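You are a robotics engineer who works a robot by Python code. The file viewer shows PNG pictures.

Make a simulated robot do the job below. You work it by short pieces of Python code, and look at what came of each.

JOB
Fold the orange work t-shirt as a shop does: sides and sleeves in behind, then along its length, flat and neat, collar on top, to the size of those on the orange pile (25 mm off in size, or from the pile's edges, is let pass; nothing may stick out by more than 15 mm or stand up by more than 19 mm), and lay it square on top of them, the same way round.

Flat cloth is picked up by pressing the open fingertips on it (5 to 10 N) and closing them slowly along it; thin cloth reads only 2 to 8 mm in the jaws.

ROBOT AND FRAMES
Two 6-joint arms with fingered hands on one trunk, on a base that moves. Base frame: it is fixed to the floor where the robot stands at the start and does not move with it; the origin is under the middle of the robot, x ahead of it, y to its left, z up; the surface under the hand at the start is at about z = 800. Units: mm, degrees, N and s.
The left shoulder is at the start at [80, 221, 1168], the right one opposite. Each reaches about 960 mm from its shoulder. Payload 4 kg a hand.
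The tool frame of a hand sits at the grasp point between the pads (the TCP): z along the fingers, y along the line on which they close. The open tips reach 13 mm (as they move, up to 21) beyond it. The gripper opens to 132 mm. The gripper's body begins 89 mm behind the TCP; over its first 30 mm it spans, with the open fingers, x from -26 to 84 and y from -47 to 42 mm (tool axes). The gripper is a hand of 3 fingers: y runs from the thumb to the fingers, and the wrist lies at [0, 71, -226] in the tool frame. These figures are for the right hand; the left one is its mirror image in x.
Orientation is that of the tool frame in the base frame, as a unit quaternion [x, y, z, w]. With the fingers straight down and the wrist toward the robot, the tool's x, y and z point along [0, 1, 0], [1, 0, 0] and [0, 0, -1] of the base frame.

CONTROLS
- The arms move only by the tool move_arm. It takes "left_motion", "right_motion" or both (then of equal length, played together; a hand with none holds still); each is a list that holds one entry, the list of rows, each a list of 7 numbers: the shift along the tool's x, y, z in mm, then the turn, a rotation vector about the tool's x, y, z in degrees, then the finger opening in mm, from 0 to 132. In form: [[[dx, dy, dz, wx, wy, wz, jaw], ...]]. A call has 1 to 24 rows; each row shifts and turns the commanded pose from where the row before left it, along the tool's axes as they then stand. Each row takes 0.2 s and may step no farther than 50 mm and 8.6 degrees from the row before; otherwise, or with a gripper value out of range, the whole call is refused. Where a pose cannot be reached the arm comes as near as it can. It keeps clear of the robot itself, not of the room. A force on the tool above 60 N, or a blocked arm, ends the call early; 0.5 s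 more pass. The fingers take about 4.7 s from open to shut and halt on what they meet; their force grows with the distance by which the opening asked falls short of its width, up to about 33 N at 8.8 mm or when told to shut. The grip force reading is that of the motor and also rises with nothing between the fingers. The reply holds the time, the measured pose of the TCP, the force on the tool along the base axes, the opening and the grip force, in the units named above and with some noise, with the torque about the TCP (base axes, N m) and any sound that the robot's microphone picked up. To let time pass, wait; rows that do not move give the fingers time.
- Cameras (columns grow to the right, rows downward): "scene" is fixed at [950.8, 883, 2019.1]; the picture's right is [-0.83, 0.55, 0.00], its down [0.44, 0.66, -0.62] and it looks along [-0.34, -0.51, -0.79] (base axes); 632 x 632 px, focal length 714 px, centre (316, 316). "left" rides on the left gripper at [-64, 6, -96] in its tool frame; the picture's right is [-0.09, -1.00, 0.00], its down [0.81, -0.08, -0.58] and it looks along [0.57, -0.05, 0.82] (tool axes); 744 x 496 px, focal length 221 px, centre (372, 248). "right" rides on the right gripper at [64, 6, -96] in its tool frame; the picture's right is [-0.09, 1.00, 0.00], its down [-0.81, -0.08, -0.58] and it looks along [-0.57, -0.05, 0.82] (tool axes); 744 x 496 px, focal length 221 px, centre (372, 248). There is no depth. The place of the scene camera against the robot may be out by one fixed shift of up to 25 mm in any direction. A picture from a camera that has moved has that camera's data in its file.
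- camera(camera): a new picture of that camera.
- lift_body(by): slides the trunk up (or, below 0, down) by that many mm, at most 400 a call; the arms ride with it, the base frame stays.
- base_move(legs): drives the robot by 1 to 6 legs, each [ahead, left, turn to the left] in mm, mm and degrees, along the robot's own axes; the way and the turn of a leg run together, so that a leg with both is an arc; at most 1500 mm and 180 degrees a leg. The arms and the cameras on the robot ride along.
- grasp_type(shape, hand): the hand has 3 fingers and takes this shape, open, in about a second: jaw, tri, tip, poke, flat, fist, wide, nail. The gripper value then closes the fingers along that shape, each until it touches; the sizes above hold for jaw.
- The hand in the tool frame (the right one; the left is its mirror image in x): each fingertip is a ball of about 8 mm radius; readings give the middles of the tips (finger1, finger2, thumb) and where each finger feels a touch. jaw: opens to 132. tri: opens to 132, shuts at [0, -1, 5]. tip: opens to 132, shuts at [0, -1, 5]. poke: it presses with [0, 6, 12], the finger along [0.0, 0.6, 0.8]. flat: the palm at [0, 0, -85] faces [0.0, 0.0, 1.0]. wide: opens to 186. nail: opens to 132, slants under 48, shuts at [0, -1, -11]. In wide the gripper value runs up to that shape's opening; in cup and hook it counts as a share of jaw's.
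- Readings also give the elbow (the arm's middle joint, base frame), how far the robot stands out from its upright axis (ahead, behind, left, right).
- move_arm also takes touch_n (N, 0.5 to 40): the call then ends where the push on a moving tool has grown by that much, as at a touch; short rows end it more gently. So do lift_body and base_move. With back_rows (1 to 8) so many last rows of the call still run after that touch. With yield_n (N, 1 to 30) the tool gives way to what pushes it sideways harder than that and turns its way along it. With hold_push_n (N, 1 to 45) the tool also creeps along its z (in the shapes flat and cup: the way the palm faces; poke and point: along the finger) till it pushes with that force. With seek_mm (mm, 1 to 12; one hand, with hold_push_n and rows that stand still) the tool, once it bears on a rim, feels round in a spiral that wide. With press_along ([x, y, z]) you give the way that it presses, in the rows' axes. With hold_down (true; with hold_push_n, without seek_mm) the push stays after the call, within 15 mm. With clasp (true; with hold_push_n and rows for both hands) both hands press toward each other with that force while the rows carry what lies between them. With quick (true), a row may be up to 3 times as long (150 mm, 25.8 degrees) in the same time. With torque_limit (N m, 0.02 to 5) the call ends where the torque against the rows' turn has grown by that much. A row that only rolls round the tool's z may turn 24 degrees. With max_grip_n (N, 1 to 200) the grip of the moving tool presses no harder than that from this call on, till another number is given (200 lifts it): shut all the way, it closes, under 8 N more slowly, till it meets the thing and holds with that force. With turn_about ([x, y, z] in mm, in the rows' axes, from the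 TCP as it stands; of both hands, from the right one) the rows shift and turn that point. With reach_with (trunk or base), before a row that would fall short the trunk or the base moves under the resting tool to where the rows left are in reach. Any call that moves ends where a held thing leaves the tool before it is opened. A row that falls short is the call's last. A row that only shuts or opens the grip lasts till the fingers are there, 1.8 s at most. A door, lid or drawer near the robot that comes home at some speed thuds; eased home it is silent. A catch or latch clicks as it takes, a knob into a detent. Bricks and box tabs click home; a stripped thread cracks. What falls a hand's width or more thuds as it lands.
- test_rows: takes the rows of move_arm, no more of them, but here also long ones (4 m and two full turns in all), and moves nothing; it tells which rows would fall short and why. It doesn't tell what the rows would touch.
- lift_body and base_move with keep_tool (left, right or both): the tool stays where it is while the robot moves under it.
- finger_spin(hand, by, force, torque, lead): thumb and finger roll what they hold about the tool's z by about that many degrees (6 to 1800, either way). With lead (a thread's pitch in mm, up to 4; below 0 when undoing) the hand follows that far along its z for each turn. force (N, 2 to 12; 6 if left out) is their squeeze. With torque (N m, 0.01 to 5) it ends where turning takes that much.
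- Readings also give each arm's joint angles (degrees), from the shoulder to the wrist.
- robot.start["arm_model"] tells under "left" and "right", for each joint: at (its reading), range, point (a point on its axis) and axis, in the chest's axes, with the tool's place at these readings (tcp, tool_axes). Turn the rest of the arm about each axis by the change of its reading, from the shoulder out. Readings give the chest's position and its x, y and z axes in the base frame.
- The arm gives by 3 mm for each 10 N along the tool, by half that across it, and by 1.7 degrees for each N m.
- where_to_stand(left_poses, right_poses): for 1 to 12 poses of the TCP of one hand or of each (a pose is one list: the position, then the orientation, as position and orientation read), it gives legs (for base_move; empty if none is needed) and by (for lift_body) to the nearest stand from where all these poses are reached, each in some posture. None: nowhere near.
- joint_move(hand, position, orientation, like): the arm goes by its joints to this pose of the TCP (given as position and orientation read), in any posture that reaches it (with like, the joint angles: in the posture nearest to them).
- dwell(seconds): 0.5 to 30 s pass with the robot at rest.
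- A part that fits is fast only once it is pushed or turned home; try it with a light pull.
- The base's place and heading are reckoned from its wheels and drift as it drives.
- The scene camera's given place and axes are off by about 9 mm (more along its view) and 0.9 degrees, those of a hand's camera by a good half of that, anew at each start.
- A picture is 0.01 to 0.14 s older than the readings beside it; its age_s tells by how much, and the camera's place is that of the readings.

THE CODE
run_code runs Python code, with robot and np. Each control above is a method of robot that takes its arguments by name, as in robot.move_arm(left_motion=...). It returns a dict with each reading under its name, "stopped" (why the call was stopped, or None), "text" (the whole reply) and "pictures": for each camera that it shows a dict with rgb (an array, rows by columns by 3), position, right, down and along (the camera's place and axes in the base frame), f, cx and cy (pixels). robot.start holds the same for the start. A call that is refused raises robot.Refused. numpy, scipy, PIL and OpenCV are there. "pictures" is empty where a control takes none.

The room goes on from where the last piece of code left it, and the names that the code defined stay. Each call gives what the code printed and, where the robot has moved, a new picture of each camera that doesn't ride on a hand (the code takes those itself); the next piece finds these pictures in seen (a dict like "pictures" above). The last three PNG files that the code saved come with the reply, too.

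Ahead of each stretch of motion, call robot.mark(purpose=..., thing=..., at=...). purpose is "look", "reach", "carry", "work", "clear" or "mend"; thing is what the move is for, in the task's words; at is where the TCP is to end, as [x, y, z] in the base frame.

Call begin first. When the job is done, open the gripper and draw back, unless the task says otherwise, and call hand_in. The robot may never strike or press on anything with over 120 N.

Request:
begin()

```text
The code runs in /workdir/runs/start0.
time: 0.0
left_position: [532.1, 686.7, 777.2]
left_orientation: [0.686, 0.685, 0.247, -0.003]
left_ft_force: [0.0, 0.0, 0.0]
left_wrist_torque: [0.0, 0.0, 0.0]
left_finger_gap: 131.8
left_gripper_force: 0.0
left_shape: jaw
left_fingertips: [[-11.6, 74.8, 5.3], [11.6, 74.4, 4.4], [0.3, -75.0, 4.3]]
left_joint angles: [41.0, 37.2, 0.0, 77.6, -30.3, -115.3, -47.0]
left_elbow: [274.0, 389.0, 892.0]
right_position: [273.3, -202.7, 1209.7]
right_orientation: [0.708, 0.706, 0.0, 0.001]
right_ft_force: [0.0, 0.0, 0.0]
right_wrist_torque: [0.0, 0.0, 0.0]
right_finger_gap: 131.8
right_gripper_force: 0.0
right_shape: jaw
right_fingertips: [[11.6, 74.4, 4.2], [-12.6, 73.7, 4.7], [0.7, -73.6, 3.5]]
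right_joint angles: [-3.7, 75.6, 0.0, 129.9, -2.6, 114.9, 1.8]
right_elbow: [452.0, -197.0, 1111.0]
trunk travel left (down, up): [-420.0, 420.0]
robot x, y, heading: [0.8, 2.7, -0.0]
stands out: [620.0, 290.0, 710.0, 300.0]
chest position: [3.4, 1.4, 1167.6]
chest axes: [[1.0, 0.0, -0.0029], [0.0, 1.0, -0.0012], [0.0029, 0.0012, 1.0]]
at 0 s; pictures: scene
```

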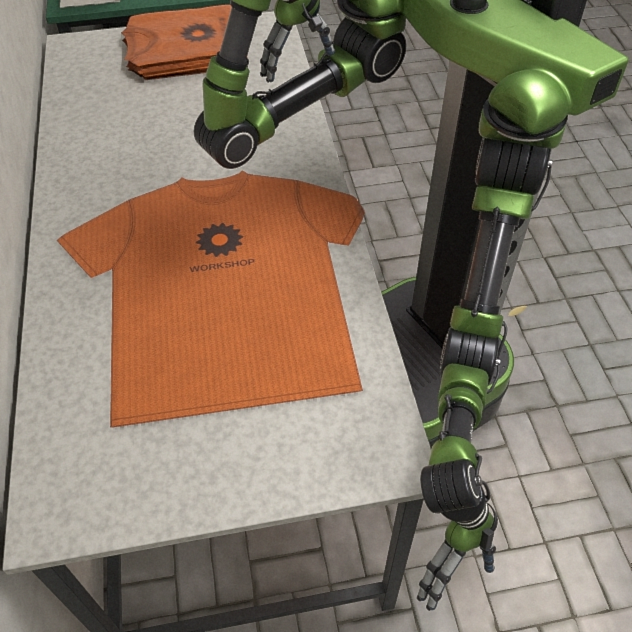

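```python
import numpy as np, json
from PIL import Image
s=robot.start
for k,v in s.items():
    if k not in('pictures','text'): print(k,v)
print([m for m in dir(robot) if not m.startswith('_')])
P={}
for c in ['scene','left','right']:
    r=robot.camera(camera=c)
    p=r['pictures'][c]; P[c]=p
    print(c,{k:v for k,v in p.items() if k!='rgb'})
    im=Image.fromarray(p['rgb']); im=im.resize((im.width*2,im.height*2),Image.LANCZOS); im.save(f'{c}0.png')
```

```text
stopped None
time 0.0
left_position [532.1, 686.7, 777.2]
left_orientation [0.686, 0.685, 0.247, -0.003]
left_ft_force [0.0, 0.0, 0.0]
left_wrist_torque [0.0, 0.0, 0.0]
left_finger_gap 131.8
left_gripper_force 0.0
left_shape jaw
left_fingertips [[-11.6, 74.8, 5.3], [11.6, 74.4, 4.4], [0.3, -75.0, 4.3]]
left_joint angles [41.0, 37.2, 0.0, 77.6, -30.3, -115.3, -47.0]
left_elbow [274.0, 389.0, 892.0]
right_position [273.3, -202.7, 1209.7]
right_orientation [0.708, 0.706, 0.0, 0.001]
right_ft_force [0.0, 0.0, 0.0]
right_wrist_torque [0.0, 0.0, 0.0]
right_finger_gap 131.8
right_gripper_force 0.0
right_shape jaw
right_fingertips [[11.6, 74.4, 4.2], [-12.6, 73.7, 4.7], [0.7, -73.6, 3.5]]
right_joint angles [-3.7, 75.6, 0.0, 129.9, -2.6, 114.9, 1.8]
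right_elbow [452.0, -197.0, 1111.0]
trunk travel left (down, up) [-420.0, 420.0]
robot x, y, heading [0.8, 2.7, -0.0]
stands out [620.0, 290.0, 710.0, 300.0]
chest position [3.4, 1.4, 1167.6]
chest axes [[1.0, 0.0, -0.0029], [0.0, 1.0, -0.0012], [0.0029, 0.0012, 1.0]]
arm_model {'left': {'at': [41.01, 37.19, 0.0, 77.64, -30.33, -115.32, -47.01], 'range': [[-107.0, 107.0], [-66.0, 124.0], [0.0, 0.0], [2.0, 147.0], [-164.0, 164.0], [-115.0, 115.0], [-172.0, 172.0]], 'point': [[76.3, 219.3, 104.2], [76.6, 219.5, 0.6], [128.2, 264.2, -88.8], [271.3, 388.4, -274.4], [358.2, 464.0, -262.5], [517.2, 602.4, -164.2], [493.2, 623.8, -226.4]], 'axis': [[-0.0029, -0.0012, 1.0], [0.6562, -0.7546, 0.001], [0.0, 0.0, 0.0], [0.6562, -0.7546, 0.001], [-0.6836, -0.595, -0.4227], [0.7278, -0.5116, -0.4568], [0.3426, -0.3058, 0.8883]], 'slides': [False, False, False, False, False, False, False], 'tcp': [527.6, 684.9, -385.5], 'tool_axes': [[-0.0616, 0.9362, 0.346], [0.9384, -0.0638, 0.3397], [0.3401, 0.3456, -0.8746]]}, 'right': {'at': [-3.71, 75.6, 0.0, 129.86, -2.63, 114.87, 1.84], 'range': [[-107.0, 107.0], [-66.0, 124.0], [0.0, 0.0], [2.0, 147.0], [-164.0, 164.0], [-115.0, 115.0], [-172.0, 172.0]], 'point': [[76.3, -222.3, 103.7], [76.6, -222.2, 0.1], [185.4, -215.1, -27.6], [448.6, -198.0, -55.3], [435.5, -199.0, 59.8], [335.2, -205.7, 269.5], [290.6, -205.6, 215.5]], 'axis': [[0.0029, 0.0012, -1.0], [0.0647, -0.9979, -0.001], [0.0, 0.0, 0.0], [0.0647, -0.9979, -0.001], [-0.4315, -0.0288, 0.9017], [0.0233, -0.9995, -0.0208], [-0.6368, 0.0012, -0.7711]], 'slides': [False, False, False, False, False, False, False], 'tcp': [266.3, -205.5, 43.3], 'tool_axes': [[0.0015, 1.0, 0.0003], [1.0, -0.0015, 0.0078], [0.0078, 0.0003, -1.0]]}}
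['Refused', 'start']
scene {'position': array([ 950.8,  883. , 2019.1]), 'right': array([-0.8333,  0.5528,  0.    ]), 'down': array([ 0.4351,  0.6558, -0.6169]), 'along': array([-0.3411, -0.5141, -0.787 ]), 'f': 714.0, 'cx': 316.0, 'cy': 316.0, 'age_s': 0.014}
left {'position': array([509.9, 593.6, 841.5]), 'right': array([-0.9308, -0.0248, -0.3647]), 'down': array([-0.3126,  0.5708,  0.7592]), 'along': array([ 0.1894,  0.8207, -0.5391]), 'f': 221.0, 'cx': 372.0, 'cy': 248.0, 'age_s': 0.032}
right {'position': array([ 279.6, -138.4, 1306.9]), 'right': array([ 0.9956, -0.0939,  0.002 ]), 'down': array([-0.0778, -0.813 ,  0.577 ]), 'along': array([-0.0525, -0.5746, -0.8167]), 'f': 221.0, 'cx': 372.0, 'cy': 248.0, 'age_s': 0.027}
at 0 s; pictures: scene0.png, left0.png, right0.png
```

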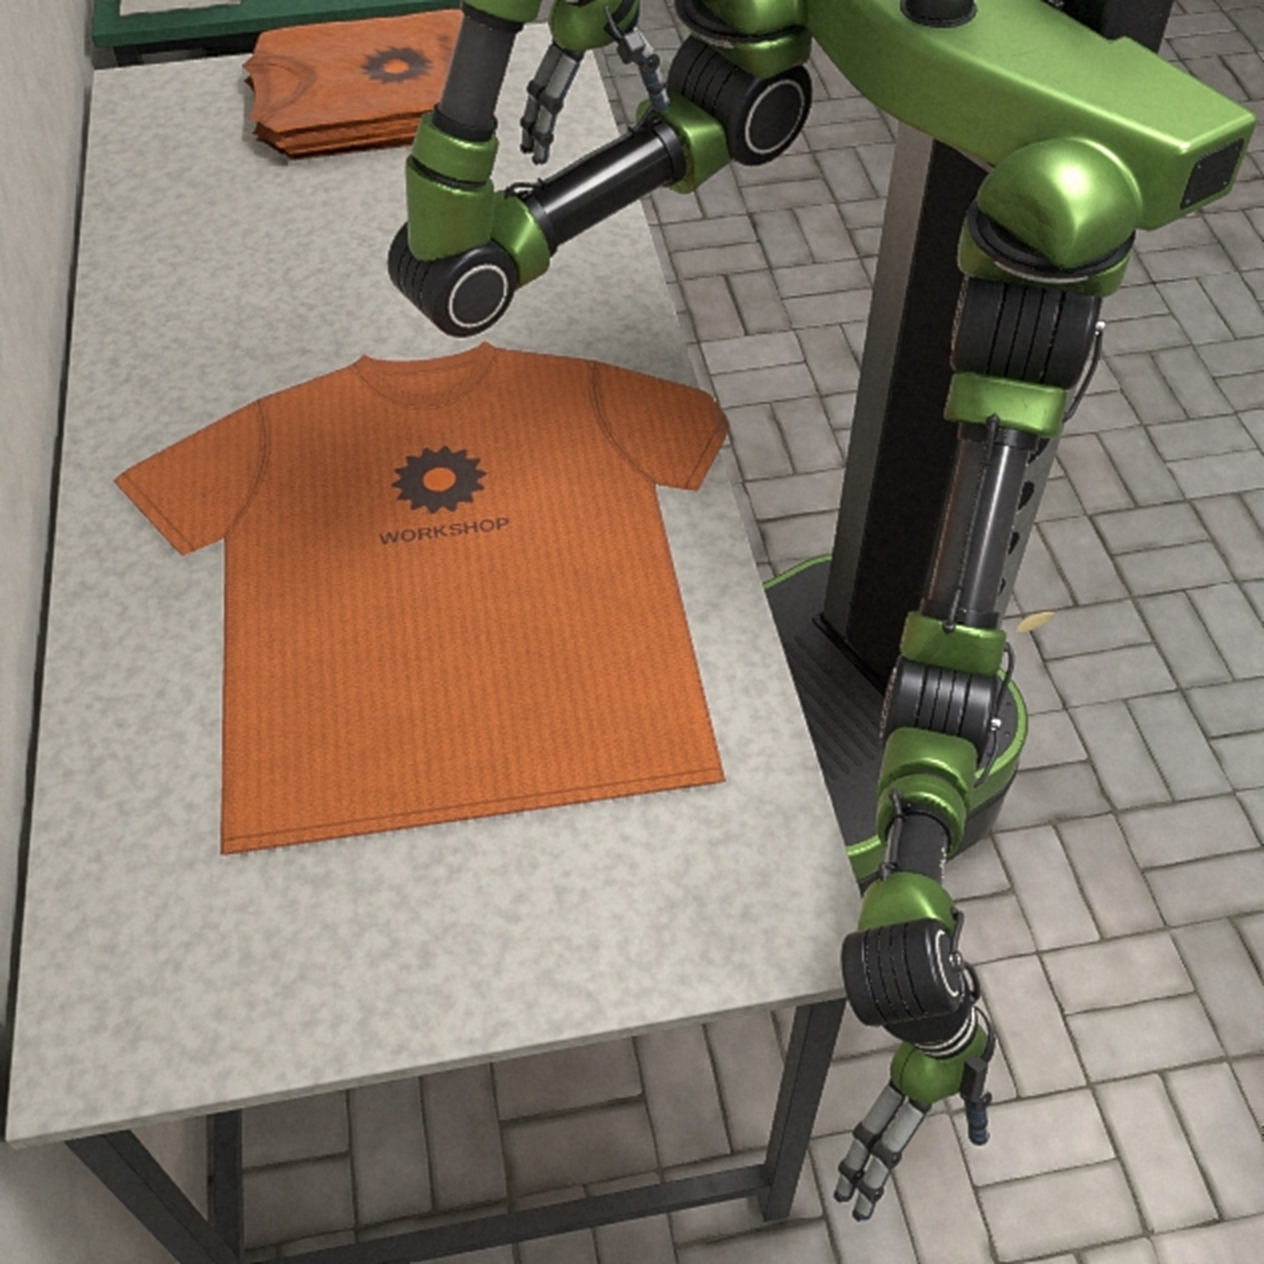

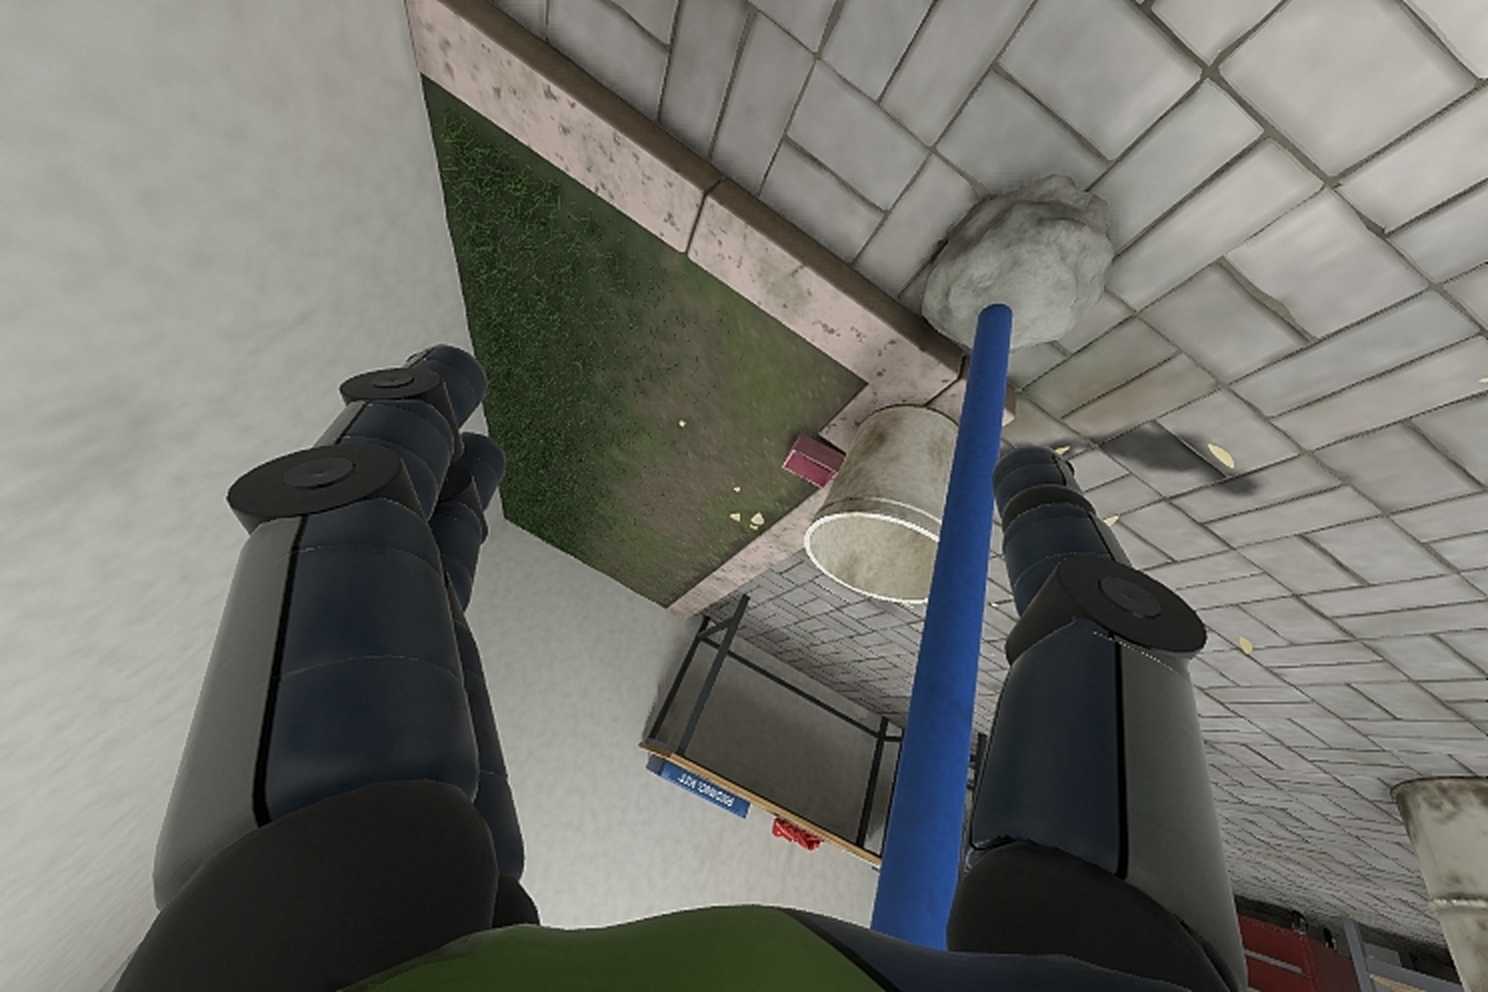

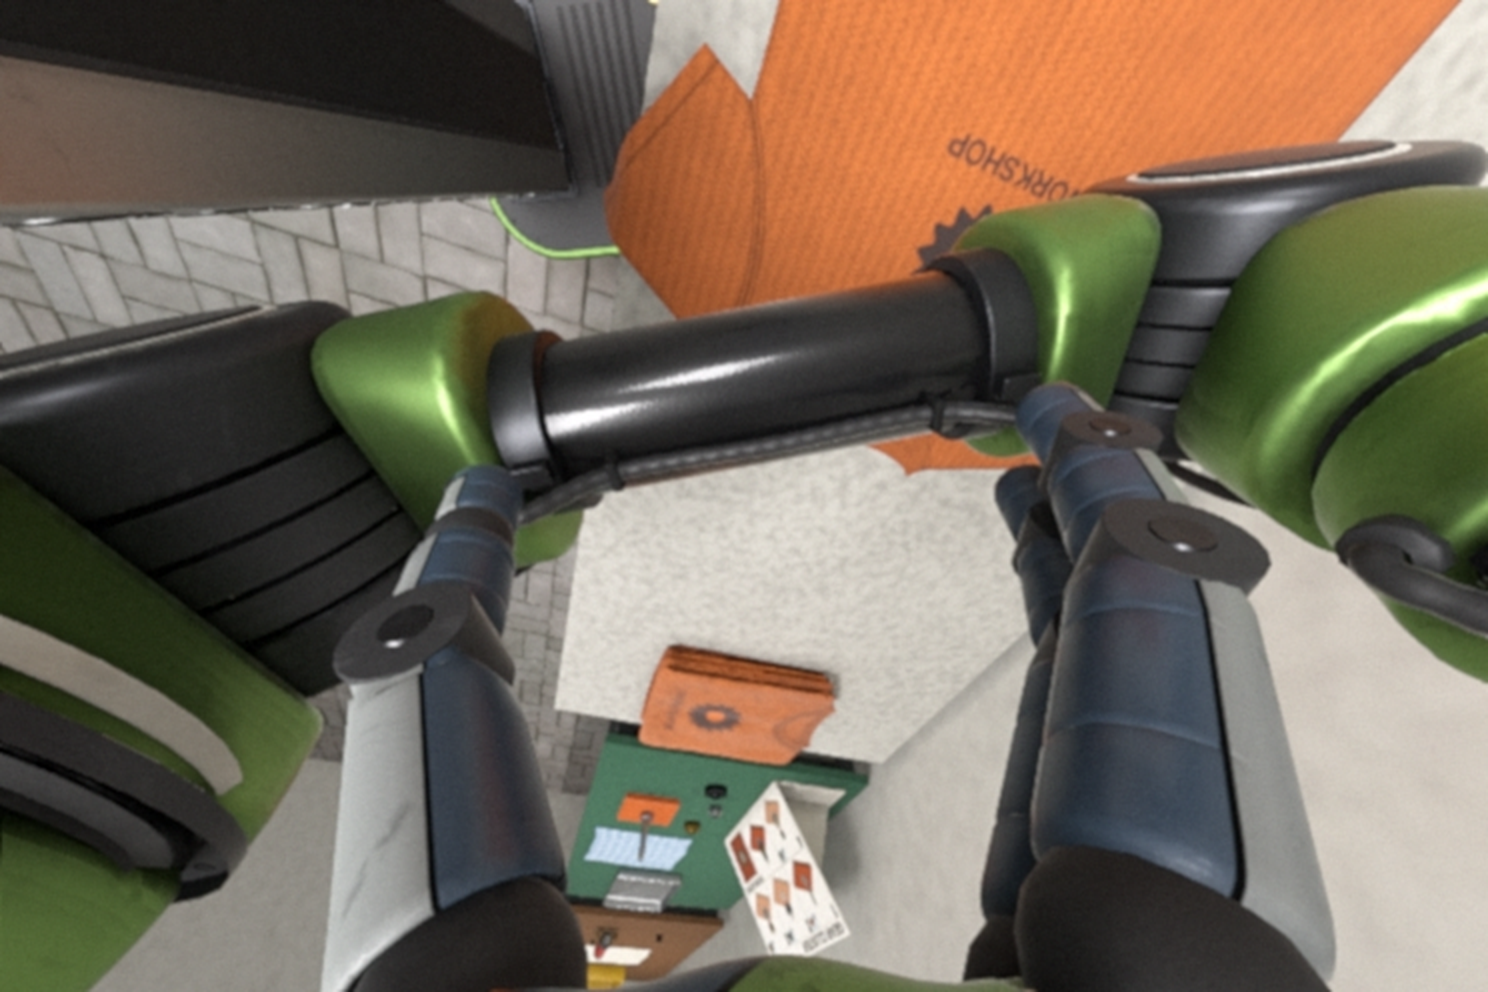

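```python
import cv2
from scipy.spatial.transform import Rotation as Rot
def ray(p,u,v):
    d=np.array(p['along'])+np.array(p['right'])*(u-p['cx'])/p['f']+np.array(p['down'])*(v-p['cy'])/p['f']
    return d/np.linalg.norm(d)
def bp(p,u,v,z=800):
    d=ray(p,u,v); o=np.array(p['position']); return o+d*(z-o[2])/d[2]
def proj(p,X):
    X=np.asarray(X,float)-np.array(p['position'])
    zc=X@np.array(p['along'])
    return np.stack([p['cx']+p['f']*(X@np.array(p['right']))/zc,p['cy']+p['f']*(X@np.array(p['down']))/zc],-1)
p=P['scene']
pts={'hemL':(221,854),'hemR':(724,780),'pitL':(225,540),'pitR':(657,485),'slvL_lo':(184,554),'slvL_hi':(115,481),'shL':(259,399),'neckL':(363,355),'neckR':(487,343),'shR':(594,361),'slvR_lo':(697,490),'slvR_x':(728,422),
'tabA':(5,1140),'tabB':(845,990),'tabC':(93,70),'tabD':(597,55),'tabE':(764,585)}
for k,(u,v) in pts.items(): print(k,bp(p,u/2,v/2).round(0))
im=Image.fromarray(P['right']['rgb']).crop((270,310,450,496)).resize((1080,1116),Image.BICUBIC); im.save('a.png')
im=Image.fromarray(P['scene']['rgb']).crop((100,0,260,100)).resize((1280,800),Image.BICUBIC); im.save('b.png')
```

```text
hemL [904.  94. 800.]
hemR [450. 295. 800.]
pitL [ 736. -282.  800.]
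pitR [276. -81. 800.]
slvL_lo [ 783. -288.  800.]
slvL_hi [ 807. -441.  800.]
shL [ 605. -477.  800.]
neckL [ 460. -479.  800.]
neckR [ 316. -411.  800.]
shR [ 220. -306.  800.]
slvR_lo [241. -48. 800.]
slvR_x [ 143. -121.  800.]
tabA [1168.  249.  800.]
tabB [490. 537. 800.]
tabC [  508. -1314.   800.]
tabD [-175. -914.  800.]
tabE [263. 112. 800.]
at 0 s; pictures: a.png, b.png
```

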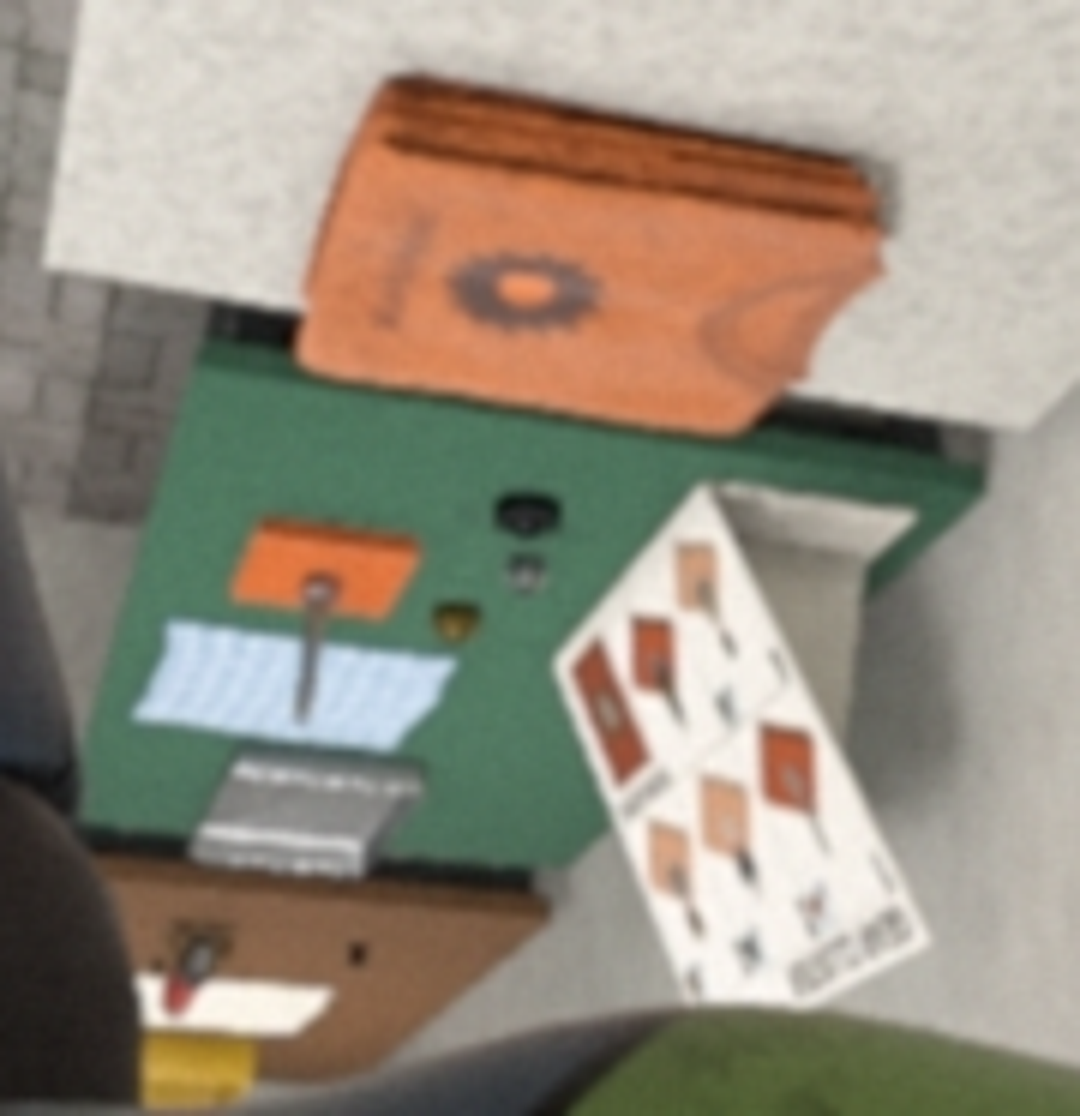

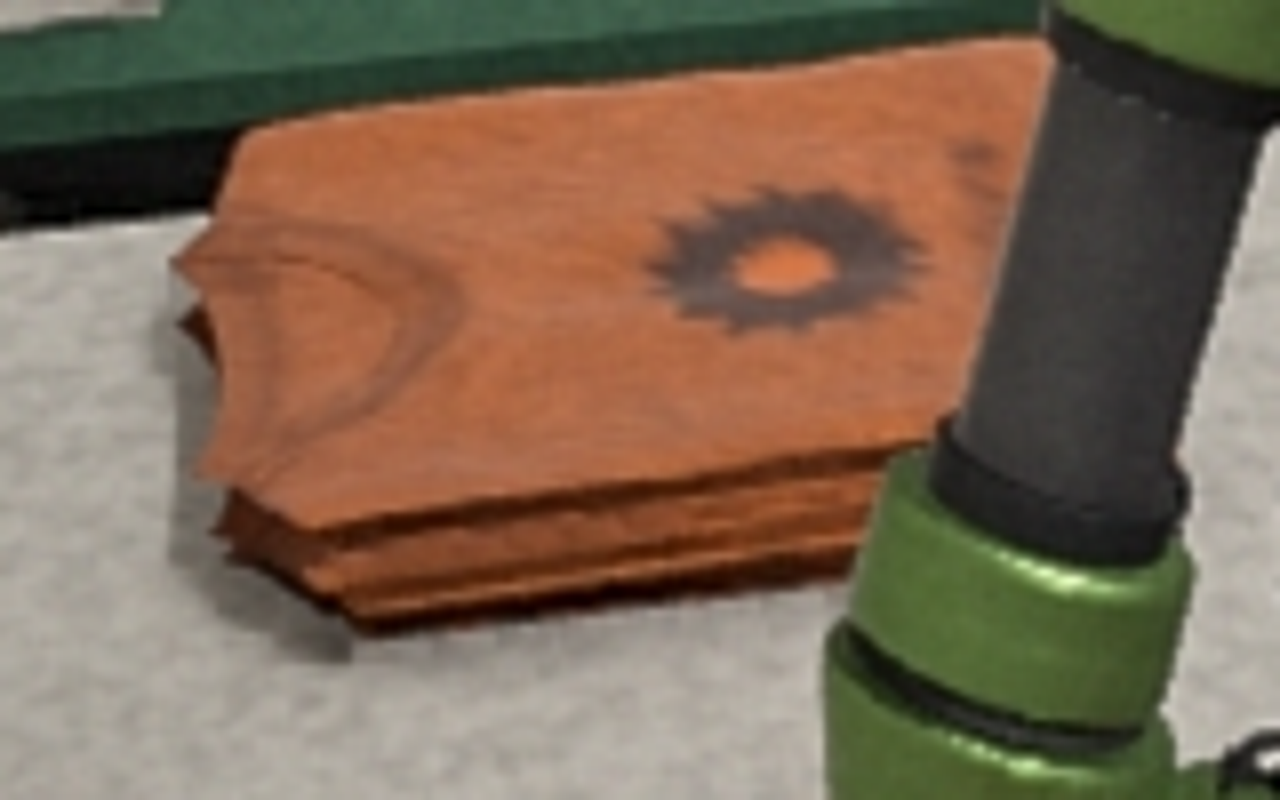

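```python
def tri(obs):
    A=np.zeros((3,3));b=np.zeros(3)
    for p,u,v in obs:
        d=ray(p,u,v);M=np.eye(3)-np.outer(d,d);A+=M;b+=M@np.array(p['position'])
    X=np.linalg.solve(A,b)
    return X,[np.round(proj(p,X)-[u,v],1) for p,u,v in obs]
S=lambda x,y:(P['scene'],100+x/8,y/8)
Rr=lambda x,y:(P['right'],270+x/6,310+y/6)
for n,a,b in [('gear',(785,268),(522,290)),('neck far',(172,263),(808,378)),('neck near',(198,474),(886,270)),('sh far',(245,130),(738,435)),('sh near',(312,530),(868,222)),('bot near',(355,634),(850,160)),('tabC',None,(1030,430))]:
    o=[S(*a) if a else (P['scene'],46.5,35),Rr(*b)]
    print(n,*tri(o))
print('slv',*tri([(P['scene'],697/2,490/2),(P['right'],707/2,44/2)]))
print('pit',*tri([(P['scene'],657/2,485/2),(P['right'],753/2,99/2)]))
print('neck',*tri([(P['scene'],487/2,343/2),(P['right'],908/2,474/2)]))
TH=np.radians(-23.)
def Rz(a): return np.array([[np.cos(a),-np.sin(a),0],[np.sin(a),np.cos(a),0],[0,0,1]])
def ortho(p,z,ur,vr,s=1.0,th=None,grid=100):
    # picture: up = +u, left = +v
    th=TH if th is None else th
    vs=np.arange(vr[1],vr[0],-1/s);us=np.arange(ur[1],ur[0],-1/s)
    V,U=np.meshgrid(vs,us)
    X=np.stack([U,V,np.full_like(U,z)],-1)@Rz(th).T
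    q=proj(p,X).astype(np.float32)-0.5
    q[((X-p['position'])@p['along'])<=0]=-10
    im=cv2.remap(p['rgb'],q[...,0],q[...,1],cv2.INTER_CUBIC)
    if grid:
        ov=im.copy()
        for u in range(int(np.ceil(ur[0]/grid))*grid,int(ur[1]),grid):
            y=int(round((ur[1]-u)*s));cv2.line(ov,(0,y),(im.shape[1],y),(0,255,255),1);cv2.putText(im,str(u),(2,y-2),0,0.45,(0,0,255),1);cv2.putText(ov,str(u),(2,y-2),0,0.45,(0,0,255),1)
        for v in range(int(np.ceil(vr[0]/grid))*grid,int(vr[1]),grid):
            x=int(round((vr[1]-v)*s));cv2.line(ov,(x,0),(x,im.shape[0]),(0,255,255),1);cv2.putText(im,str(v),(x+2,12),0,0.45,(0,0,255),1);cv2.putText(ov,str(v),(x+2,12),0,0.45,(0,0,255),1)
        im=cv2.addWeighted(im,0.65,ov,0.35,0)
    return im
def save(im,n): Image.fromarray(im).save(n)
save(ortho(P['scene'],800,(100,1050),(-1150,750),0.8),'a.png')
save(ortho(P['right'],800,(100,1050),(-1150,750),0.8),'b.png')
```

```text
gear [ 142.81292136 -977.00413427  851.56691581] [array([ 0. , -0.1]), array([ 0., -0.])]
neck far [  327.92305254 -1125.48826024   843.32626909] [array([-0. , -0.7]), array([ 0.1, -0.5])]
neck near [ 379.29375323 -987.48428049  843.61851411] [array([-0.1, -0.6]), array([ 0. , -0.4])]
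sh far [  275.27675803 -1165.72498431   861.61747231] [array([ 0.1, -0.7]), array([ 0.1, -0.5])]
sh near [ 364.95843527 -916.22925254  852.69868077] [array([-0. , -0.3]), array([ 0. , -0.2])]
bot near [ 359.68893906 -910.01608837  813.06519591] [array([-0.1, -0.6]), array([-0. , -0.5])]
tabC [  508.81218277 -1306.50107514   806.72638081] [array([-0. , -0.8]), array([ 0.1, -0.5])]
slv [254.10773418 -41.82908916 811.41751086] [array([-2.8,  0.3]), array([-3.8, -2.5])]
pit [287.46803639 -77.10218984 809.30064933] [array([-3.1,  0.1]), array([-3.9, -2.7])]
neck [ 390.79075526 -327.15596492  943.17586893] [array([-14.5, -16.2]), array([-11.4, -25. ])]
at 0 s; pictures: a.png, b.png
```

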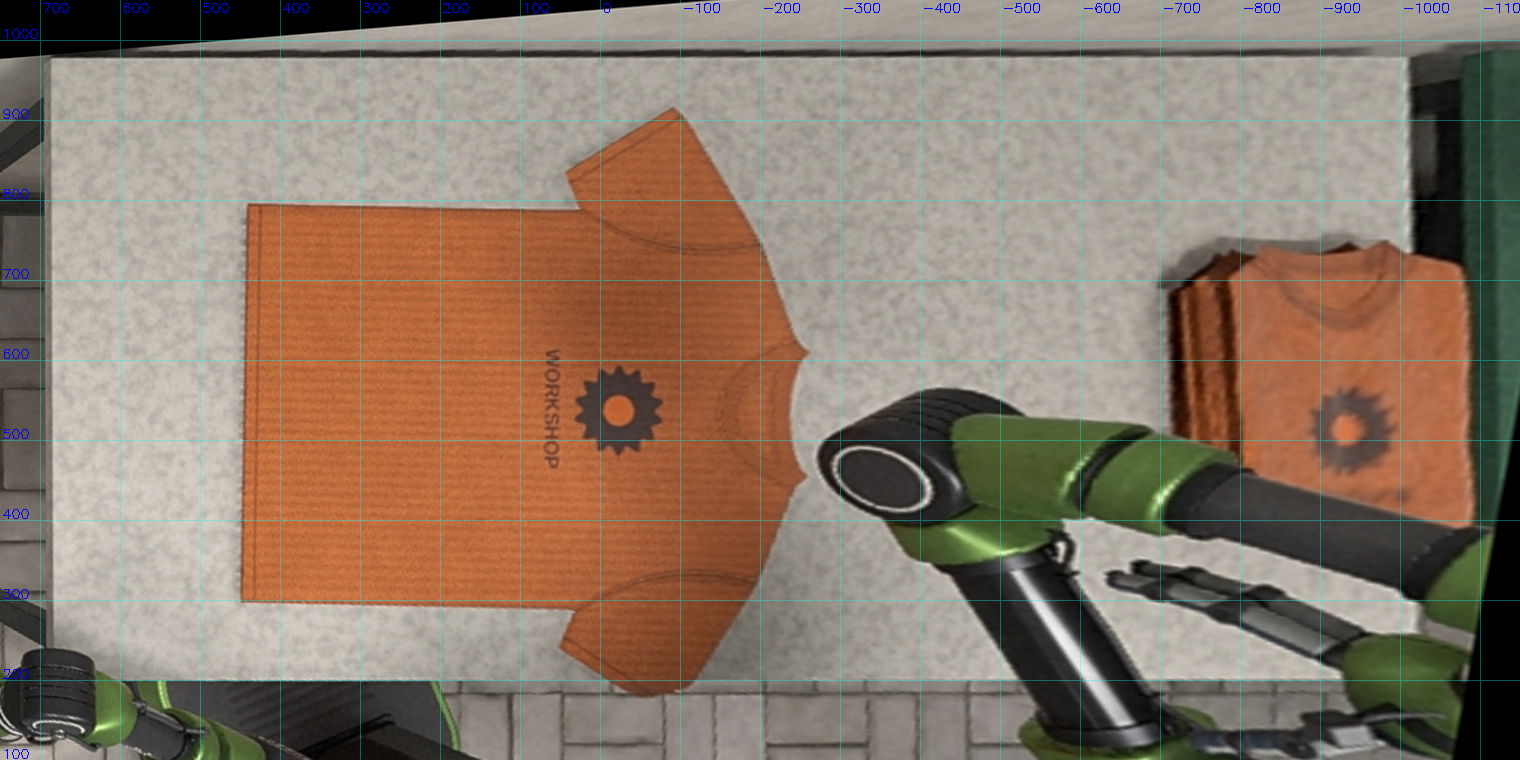

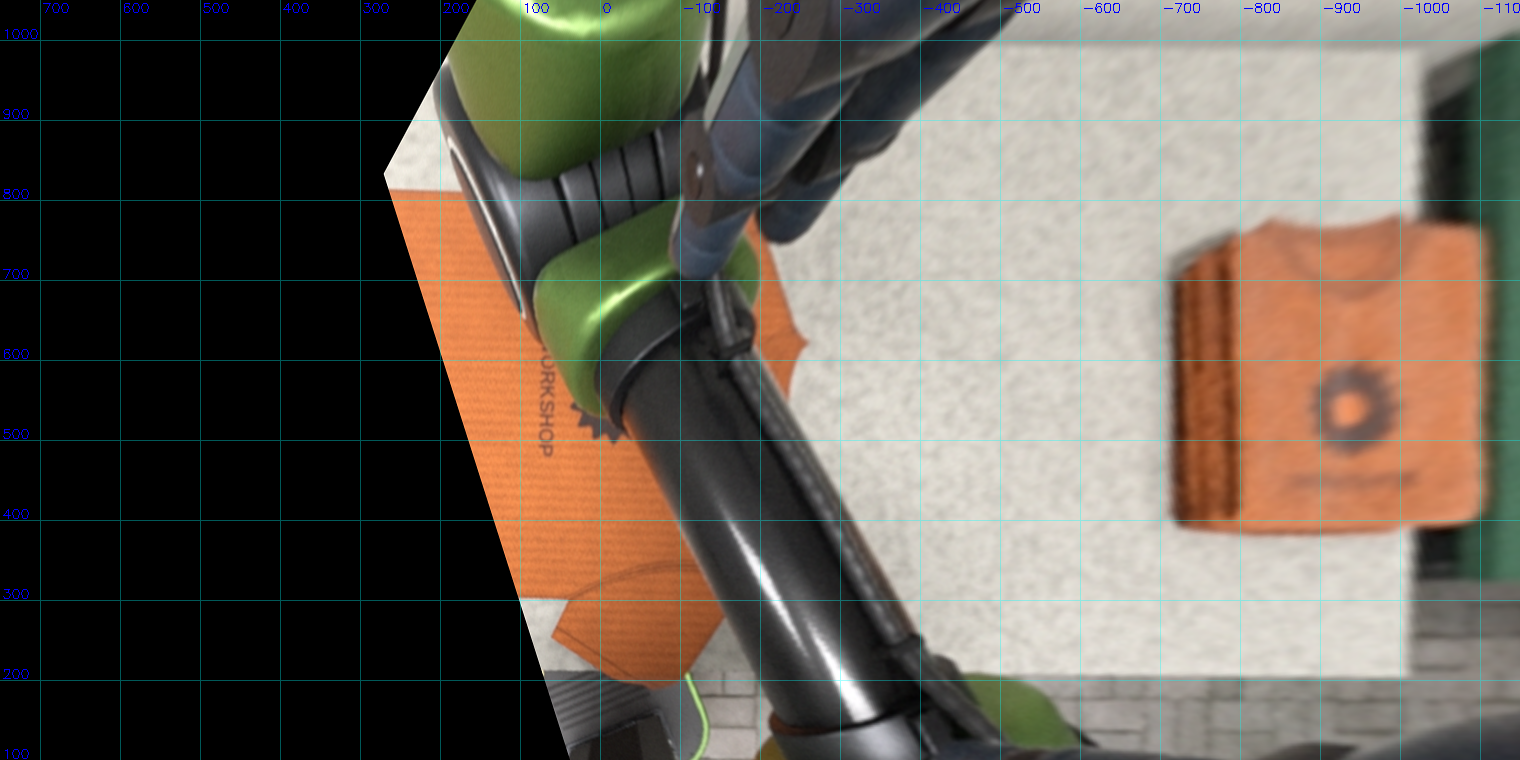

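```python
a=ortho(P['scene'],848,(330,800),(-1080,-640),2,grid=50)
b=ortho(P['right'],848,(330,800),(-1080,-640),2,grid=50)
save(np.hstack([a,b]),'a.png')
save(ortho(P['scene'],800,(150,950),(-300,500),1.6,grid=50),'b.png')
```

```text
at 0 s; pictures: a.png, b.png
```

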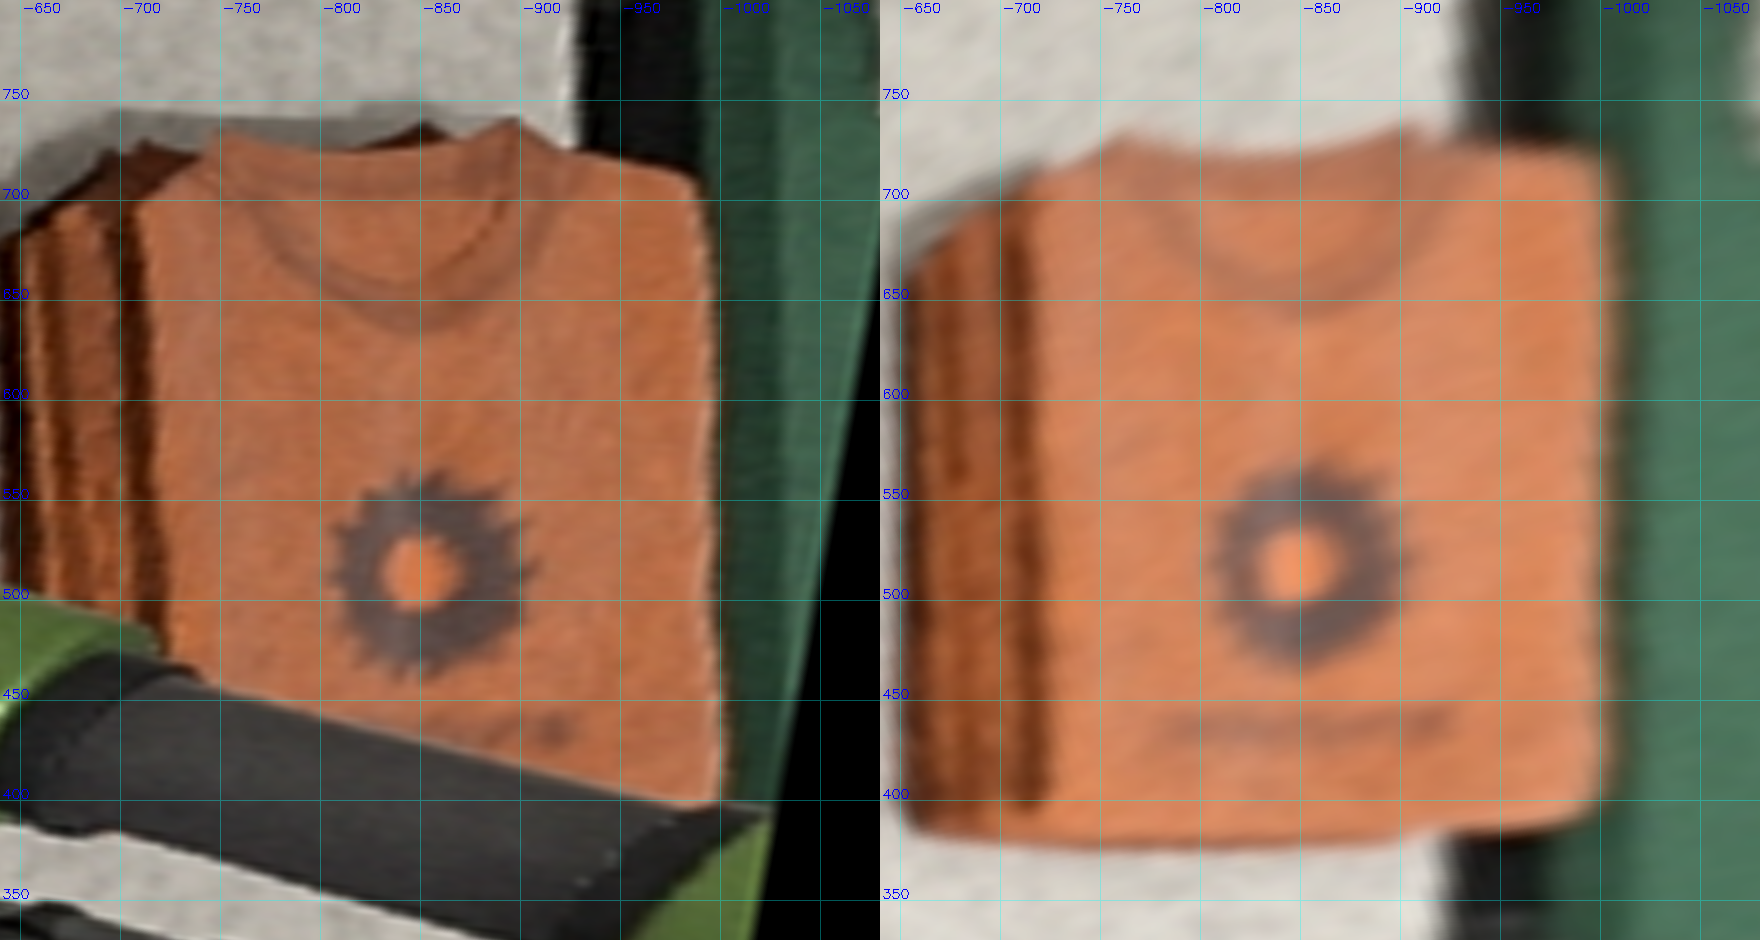

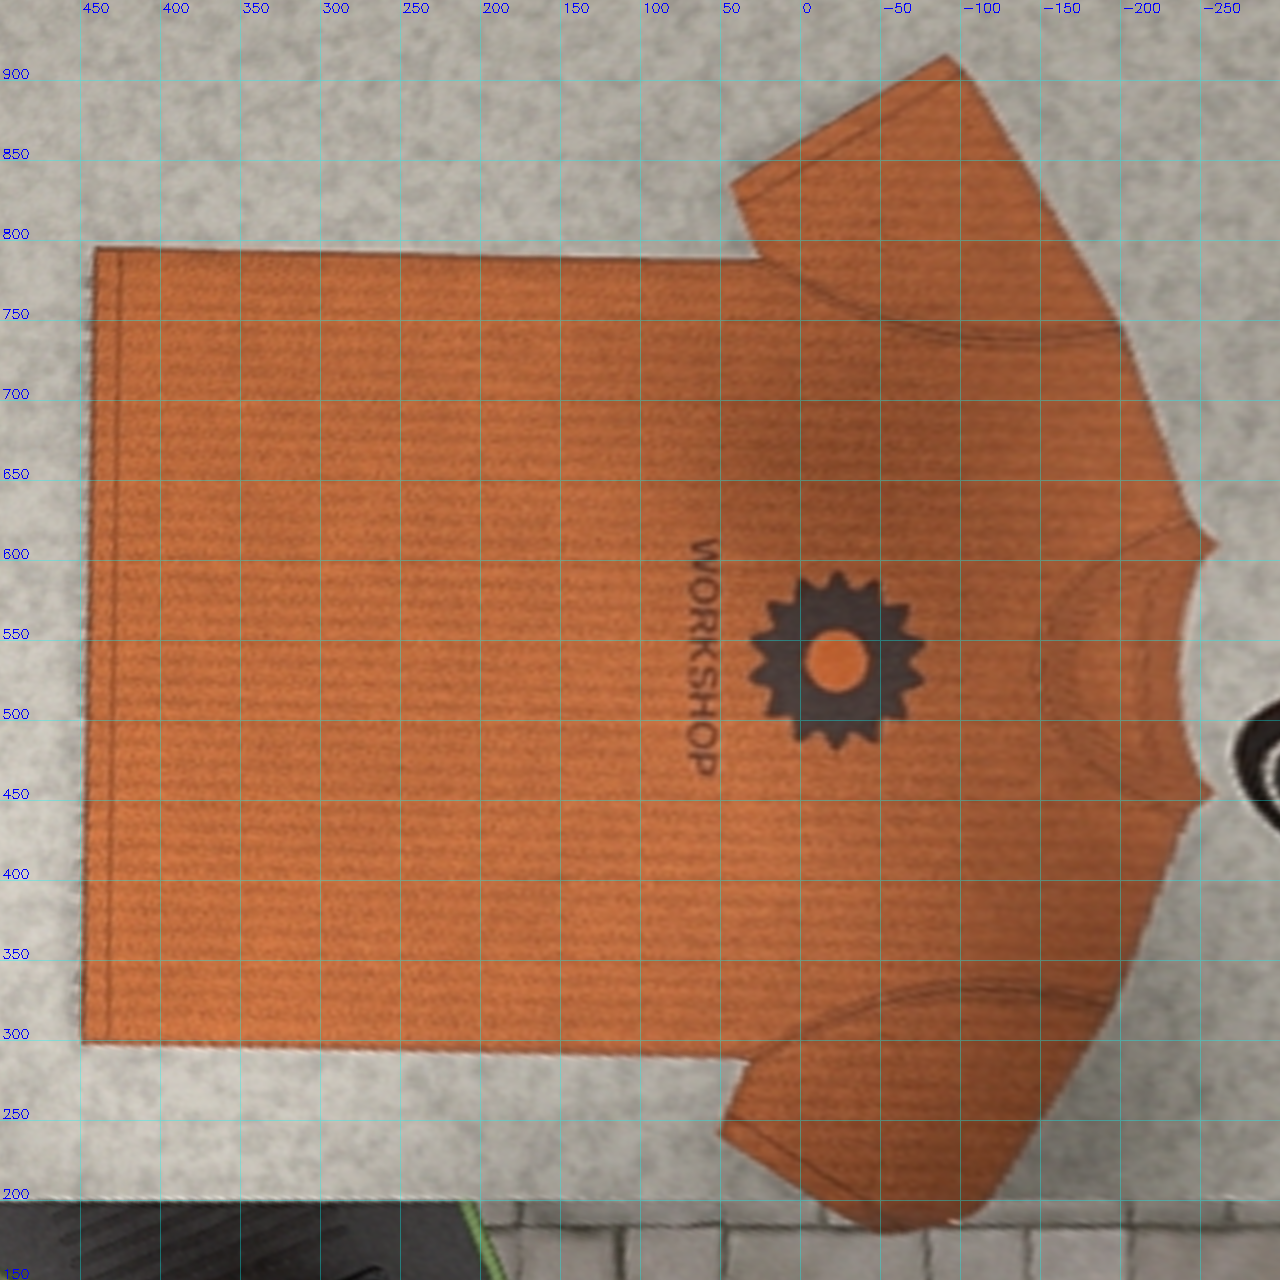

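```python
from scipy.optimize import least_squares
AM=robot.start['arm_model']
IDX=[0,1,3,4,5,6]
class Arm:
    def __init__(s,h):
        m=AM[h]; s.at=np.array(m['at'])[IDX]; s.rng=np.array(m['range'])[IDX]
        s.pt=np.array(m['point'])[IDX]; s.ax=np.array(m['axis'])[IDX]; s.ax/=np.linalg.norm(s.ax,axis=1)[:,None]
        s.tcp=np.array(m['tcp']); s.R=Rot.from_matrix(np.array(m['tool_axes']).T).as_matrix()
    def fk(s,q,full=False):
        R=np.eye(3);t=np.zeros(3);pts=[]
        for i in range(6):
            pts.append(R@s.pt[i]+t)
            a=np.radians(q[i]-s.at[i]);k=s.ax[i];K=np.array([[0,-k[2],k[1]],[k[2],0,-k[0]],[-k[1],k[0],0]])
            Ri=np.eye(3)+np.sin(a)*K+(1-np.cos(a))*K@K
            t=t+R@(s.pt[i]-Ri@s.pt[i]);R=R@Ri
        return (R@s.tcp+t,R@s.R,pts) if full else (R@s.tcp+t,R@s.R)
    def ik(s,p,R,q0):
        def f(q):
            a,b=s.fk(q);return np.r_[a-p,300*Rot.from_matrix(b@R.T).as_rotvec()]
        q0=np.clip(q0,s.rng[:,0]+.01,s.rng[:,1]-.01)
        r=least_squares(f,q0,bounds=(s.rng[:,0],s.rng[:,1]),xtol=1e-5,ftol=1e-5,max_nfev=60)
        return r.x,np.linalg.norm(r.fun)
    def allik(s,p,R,n=10):
        out=[];rs=np.random.RandomState(0)
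        seeds=[[0,40,70,a,b,c] for a,b,c in [(0,60,0),(0,-60,0),(0,60,150),(0,60,-150),(0,-60,150),(0,-60,-150),(140,60,0),(-140,60,0),(140,-60,0),(-140,-60,0)]]
        for q0 in seeds:
            q,e=s.ik(p,R,np.array(q0,float))
            if e<1 and not any(np.abs(q-o).max()<3 for o in out): out.append(q)
        return out
ARM={h:Arm(h) for h in('left','right')}
R0=np.array([[0,1,0],[1,0,0],[0,0,-1.]]).T
def Ry(a): return np.array([[np.cos(a),0,np.sin(a)],[0,1,0],[-np.sin(a),0,np.cos(a)]])
def ori(yaw=0,tilt=0,tdir=0):
    # yaw: direction of tool y from +u ; tilt: fingers lean toward the direction tdir
    T=Rz(np.radians(tdir))@Ry(-np.radians(tilt))@Rz(-np.radians(tdir))
    return T@Rz(np.radians(yaw))@R0
print(ori(0,30)[:,2])
np.set_printoptions(suppress=True,precision=1,linewidth=160)
for yaw in (0,180):
  for (bu,cz) in [(0,1350),(0,1480)]:
    print('yaw',yaw,'base u',bu,'chest',cz)
    for nm,u,z,t in [('near pinch',400,815,0),('near top',650,1070,25),('near lay',400,820,35),('far pinch',690,815,0),('far top',440,1070,0),('far top t',440,1070,30),('far lay',690,820,-30)]:
        for h,v in(('left',310),('right',-310)):
            sol=ARM[h].allik(np.array([u-bu,v,z-cz]),ori(yaw,t))
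            print('  ',nm,h,[np.round(q).astype(int).tolist() for q in sol])
```

```text
[ 0.5        0.        -0.8660254]
yaw 0 base u 0 chest 1350
   near pinch left []
   near pinch right []
   near top left []
   near top right []
   near lay left [[20, -17, 124, -2, -112, -20]]
   near lay right [[19, -17, 124, -2, -112, -20]]
   far pinch left []
   far pinch right []
   far top left []
   far top right []
   far top t left []
   far top t right []
   far lay left []
   far lay right []
yaw 0 base u 0 chest 1480
   near pinch left []
   near pinch right []
   near top left []
   near top right []
   near lay left [[20, -17, 102, -2, -90, -20]]
   near lay right [[19, -17, 102, -2, -90, -19]]
   far pinch left []
   far pinch right []
   far top left []
   far top right []
   far top t left []
   far top t right []
   far lay left []
   far lay right []
yaw 180 base u 0 chest 1350
   near pinch left [[20, -17, 123, 13, -69, 160]]
   near pinch right [[19, -17, 123, 13, -69, 160]]
   near top left [[12, 21, 118, 12, -74, 172]]
   near top right [[12, 21, 118, 11, -74, 172]]
   near lay left [[34, -34, 121, -113, 35, -73], [34, -34, 121, 67, -35, 107]]
   near lay right [[33, -34, 121, 67, -35, 107], [33, -34, 121, -113, 35, -73]]
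   far pinch left [[9, 27, 70, 7, -58, 169]]
   far pinch right [[9, 27, 70, 7, -58, 169]]
   far top left []
   far top right []
   far top t left []
   far top t right []
   far lay left []
   far lay right []
yaw 180 base u 0 chest 1480
   near pinch left [[20, -16, 101, -163, 48, -27], [20, -16, 101, 17, -48, 153]]
   near pinch right [[19, -17, 101, 17, -48, 153], [19, -17, 101, -163, 48, -27]]
   near top left [[12, 10, 108, 14, -54, 167]]
   near top right [[12, 10, 108, 13, -54, 167]]
   near lay left [[34, -27, 95, -83, 33, -108], [34, -27, 95, 97, -33, 72]]
   near lay right [[33, -28, 95, 97, -32, 72], [33, -28, 95, -83, 32, -108]]
   far pinch left [[9, 34, 37, 12, -31, 163]]
   far pinch right [[9, 33, 37, 11, -32, 163]]
   far top left [[17, -3, 133, 11, -91, 167]]
   far top right [[17, -3, 133, 11, -91, 167]]
   far top t left [[26, -24, 138, -149, 51, -30], [26, -24, 138, 31, -51, 150]]
   far top t right [[25, -24, 139, 31, -51, 150], [25, -24, 139, -149, 51, -30]]
   far lay left []
   far lay right []
at 0 s; pictures: none, as the robot has not moved
```

```python
def T(X): return np.asarray(X)@Rz(TH)     # base -> table
def B(X): return np.asarray(X)@Rz(TH).T   # table -> base
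print('leg foot',T(bp(P['scene'],775/2,1220/2,0)))
print('column',T(bp(P['scene'],825/2,620/2,300)),T(bp(P['scene'],890/2,690/2,300)),T(bp(P['scene'],897/2,125/2,1100)))
def marg(h,q):
    r=ARM[h].rng; return np.minimum(q-r[:,0],r[:,1]-q).min()
poses=[('np',400,815,0),('nt',650,1070,10),('nl',400,820,30),('fp',690,815,0),('ft',440,1070,10),('fl',690,820,-30)]
for bu in (-40,0,40):
  for cz in (1330,1370,1410,1450):
    out=[]
    for nm,u,z,t in poses:
        q,e=ARM['left'].ik(np.array([u-bu,310,z-cz]),ori(168,t),np.array([15,10,100,10,-60,150.]))
        pts=ARM['left'].fk(q,True)[2]
        out.append(f"{nm} e{e:.0f} m{marg('left',q):.0f} el{pts[2][2]+cz:.0f}")
    print(bu,cz,' | '.join(out))
```

```text
leg foot [235.1 661.4   0. ]
column [ -13.3 -109.1  300. ] [-72.8  37.  300. ] [ -30.9 -186.6 1100. ]
-40 1330 np e0 m22 el954 | nt e0 m9 el1055 | nl e0 m24 el975 | fp e0 m18 el1048 | ft e0 m6 el982 | fl e37 m10 el1191
-40 1370 np e0 m25 el995 | nt e0 m11 el1078 | nl e0 m31 el1015 | fp e0 m21 el1092 | ft e0 m9 el1008 | fl e49 m10 el1213
-40 1410 np e0 m28 el1035 | nt e0 m12 el1105 | nl e0 m39 el1053 | fp e0 m25 el1143 | ft e0 m11 el1040 | fl e63 m10 el1237
-40 1450 np e0 m31 el1075 | nt e0 m14 el1134 | nl e0 m43 el1090 | fp e0 m10 el1236 | ft e0 m14 el1076 | fl e79 m10 el1261
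0 1330 np e0 m22 el958 | nt e0 m9 el1036 | nl e0 m21 el989 | fp e0 m17 el1018 | ft e0 m1 el974 | fl e8 m10 el1186
0 1370 np e0 m28 el1000 | nt e0 m10 el1060 | nl e0 m28 el1028 | fp e0 m20 el1058 | ft e0 m2 el1001 | fl e21 m10 el1208
0 1410 np e0 m31 el1040 | nt e0 m12 el1087 | nl e0 m36 el1065 | fp e0 m22 el1101 | ft e0 m5 el1035 | fl e35 m10 el1231
0 1450 np e0 m34 el1080 | nt e0 m14 el1117 | nl e0 m38 el1100 | fp e0 m27 el1151 | ft e0 m8 el1074 | fl e51 m10 el1255
40 1330 np e0 m17 el966 | nt e0 m8 el1020 | nl e0 m19 el1005 | fp e0 m17 el996 | ft e27 m0 el972 | fl e0 m12 el1095
40 1370 np e0 m24 el1008 | nt e0 m10 el1044 | nl e0 m26 el1043 | fp e0 m19 el1035 | ft e18 m0 el999 | fl e0 m14 el1151
40 1410 np e0 m30 el1049 | nt e0 m12 el1072 | nl e0 m32 el1078 | fp e0 m22 el1076 | ft e4 m0 el1034 | fl e7 m10 el1224
40 1450 np e0 m37 el1088 | nt e0 m14 el1102 | nl e0 m34 el1112 | fp e0 m25 el1120 | ft e0 m3 el1075 | fl e24 m10 el1248
at 0 s; pictures: none, as the robot has not moved
```

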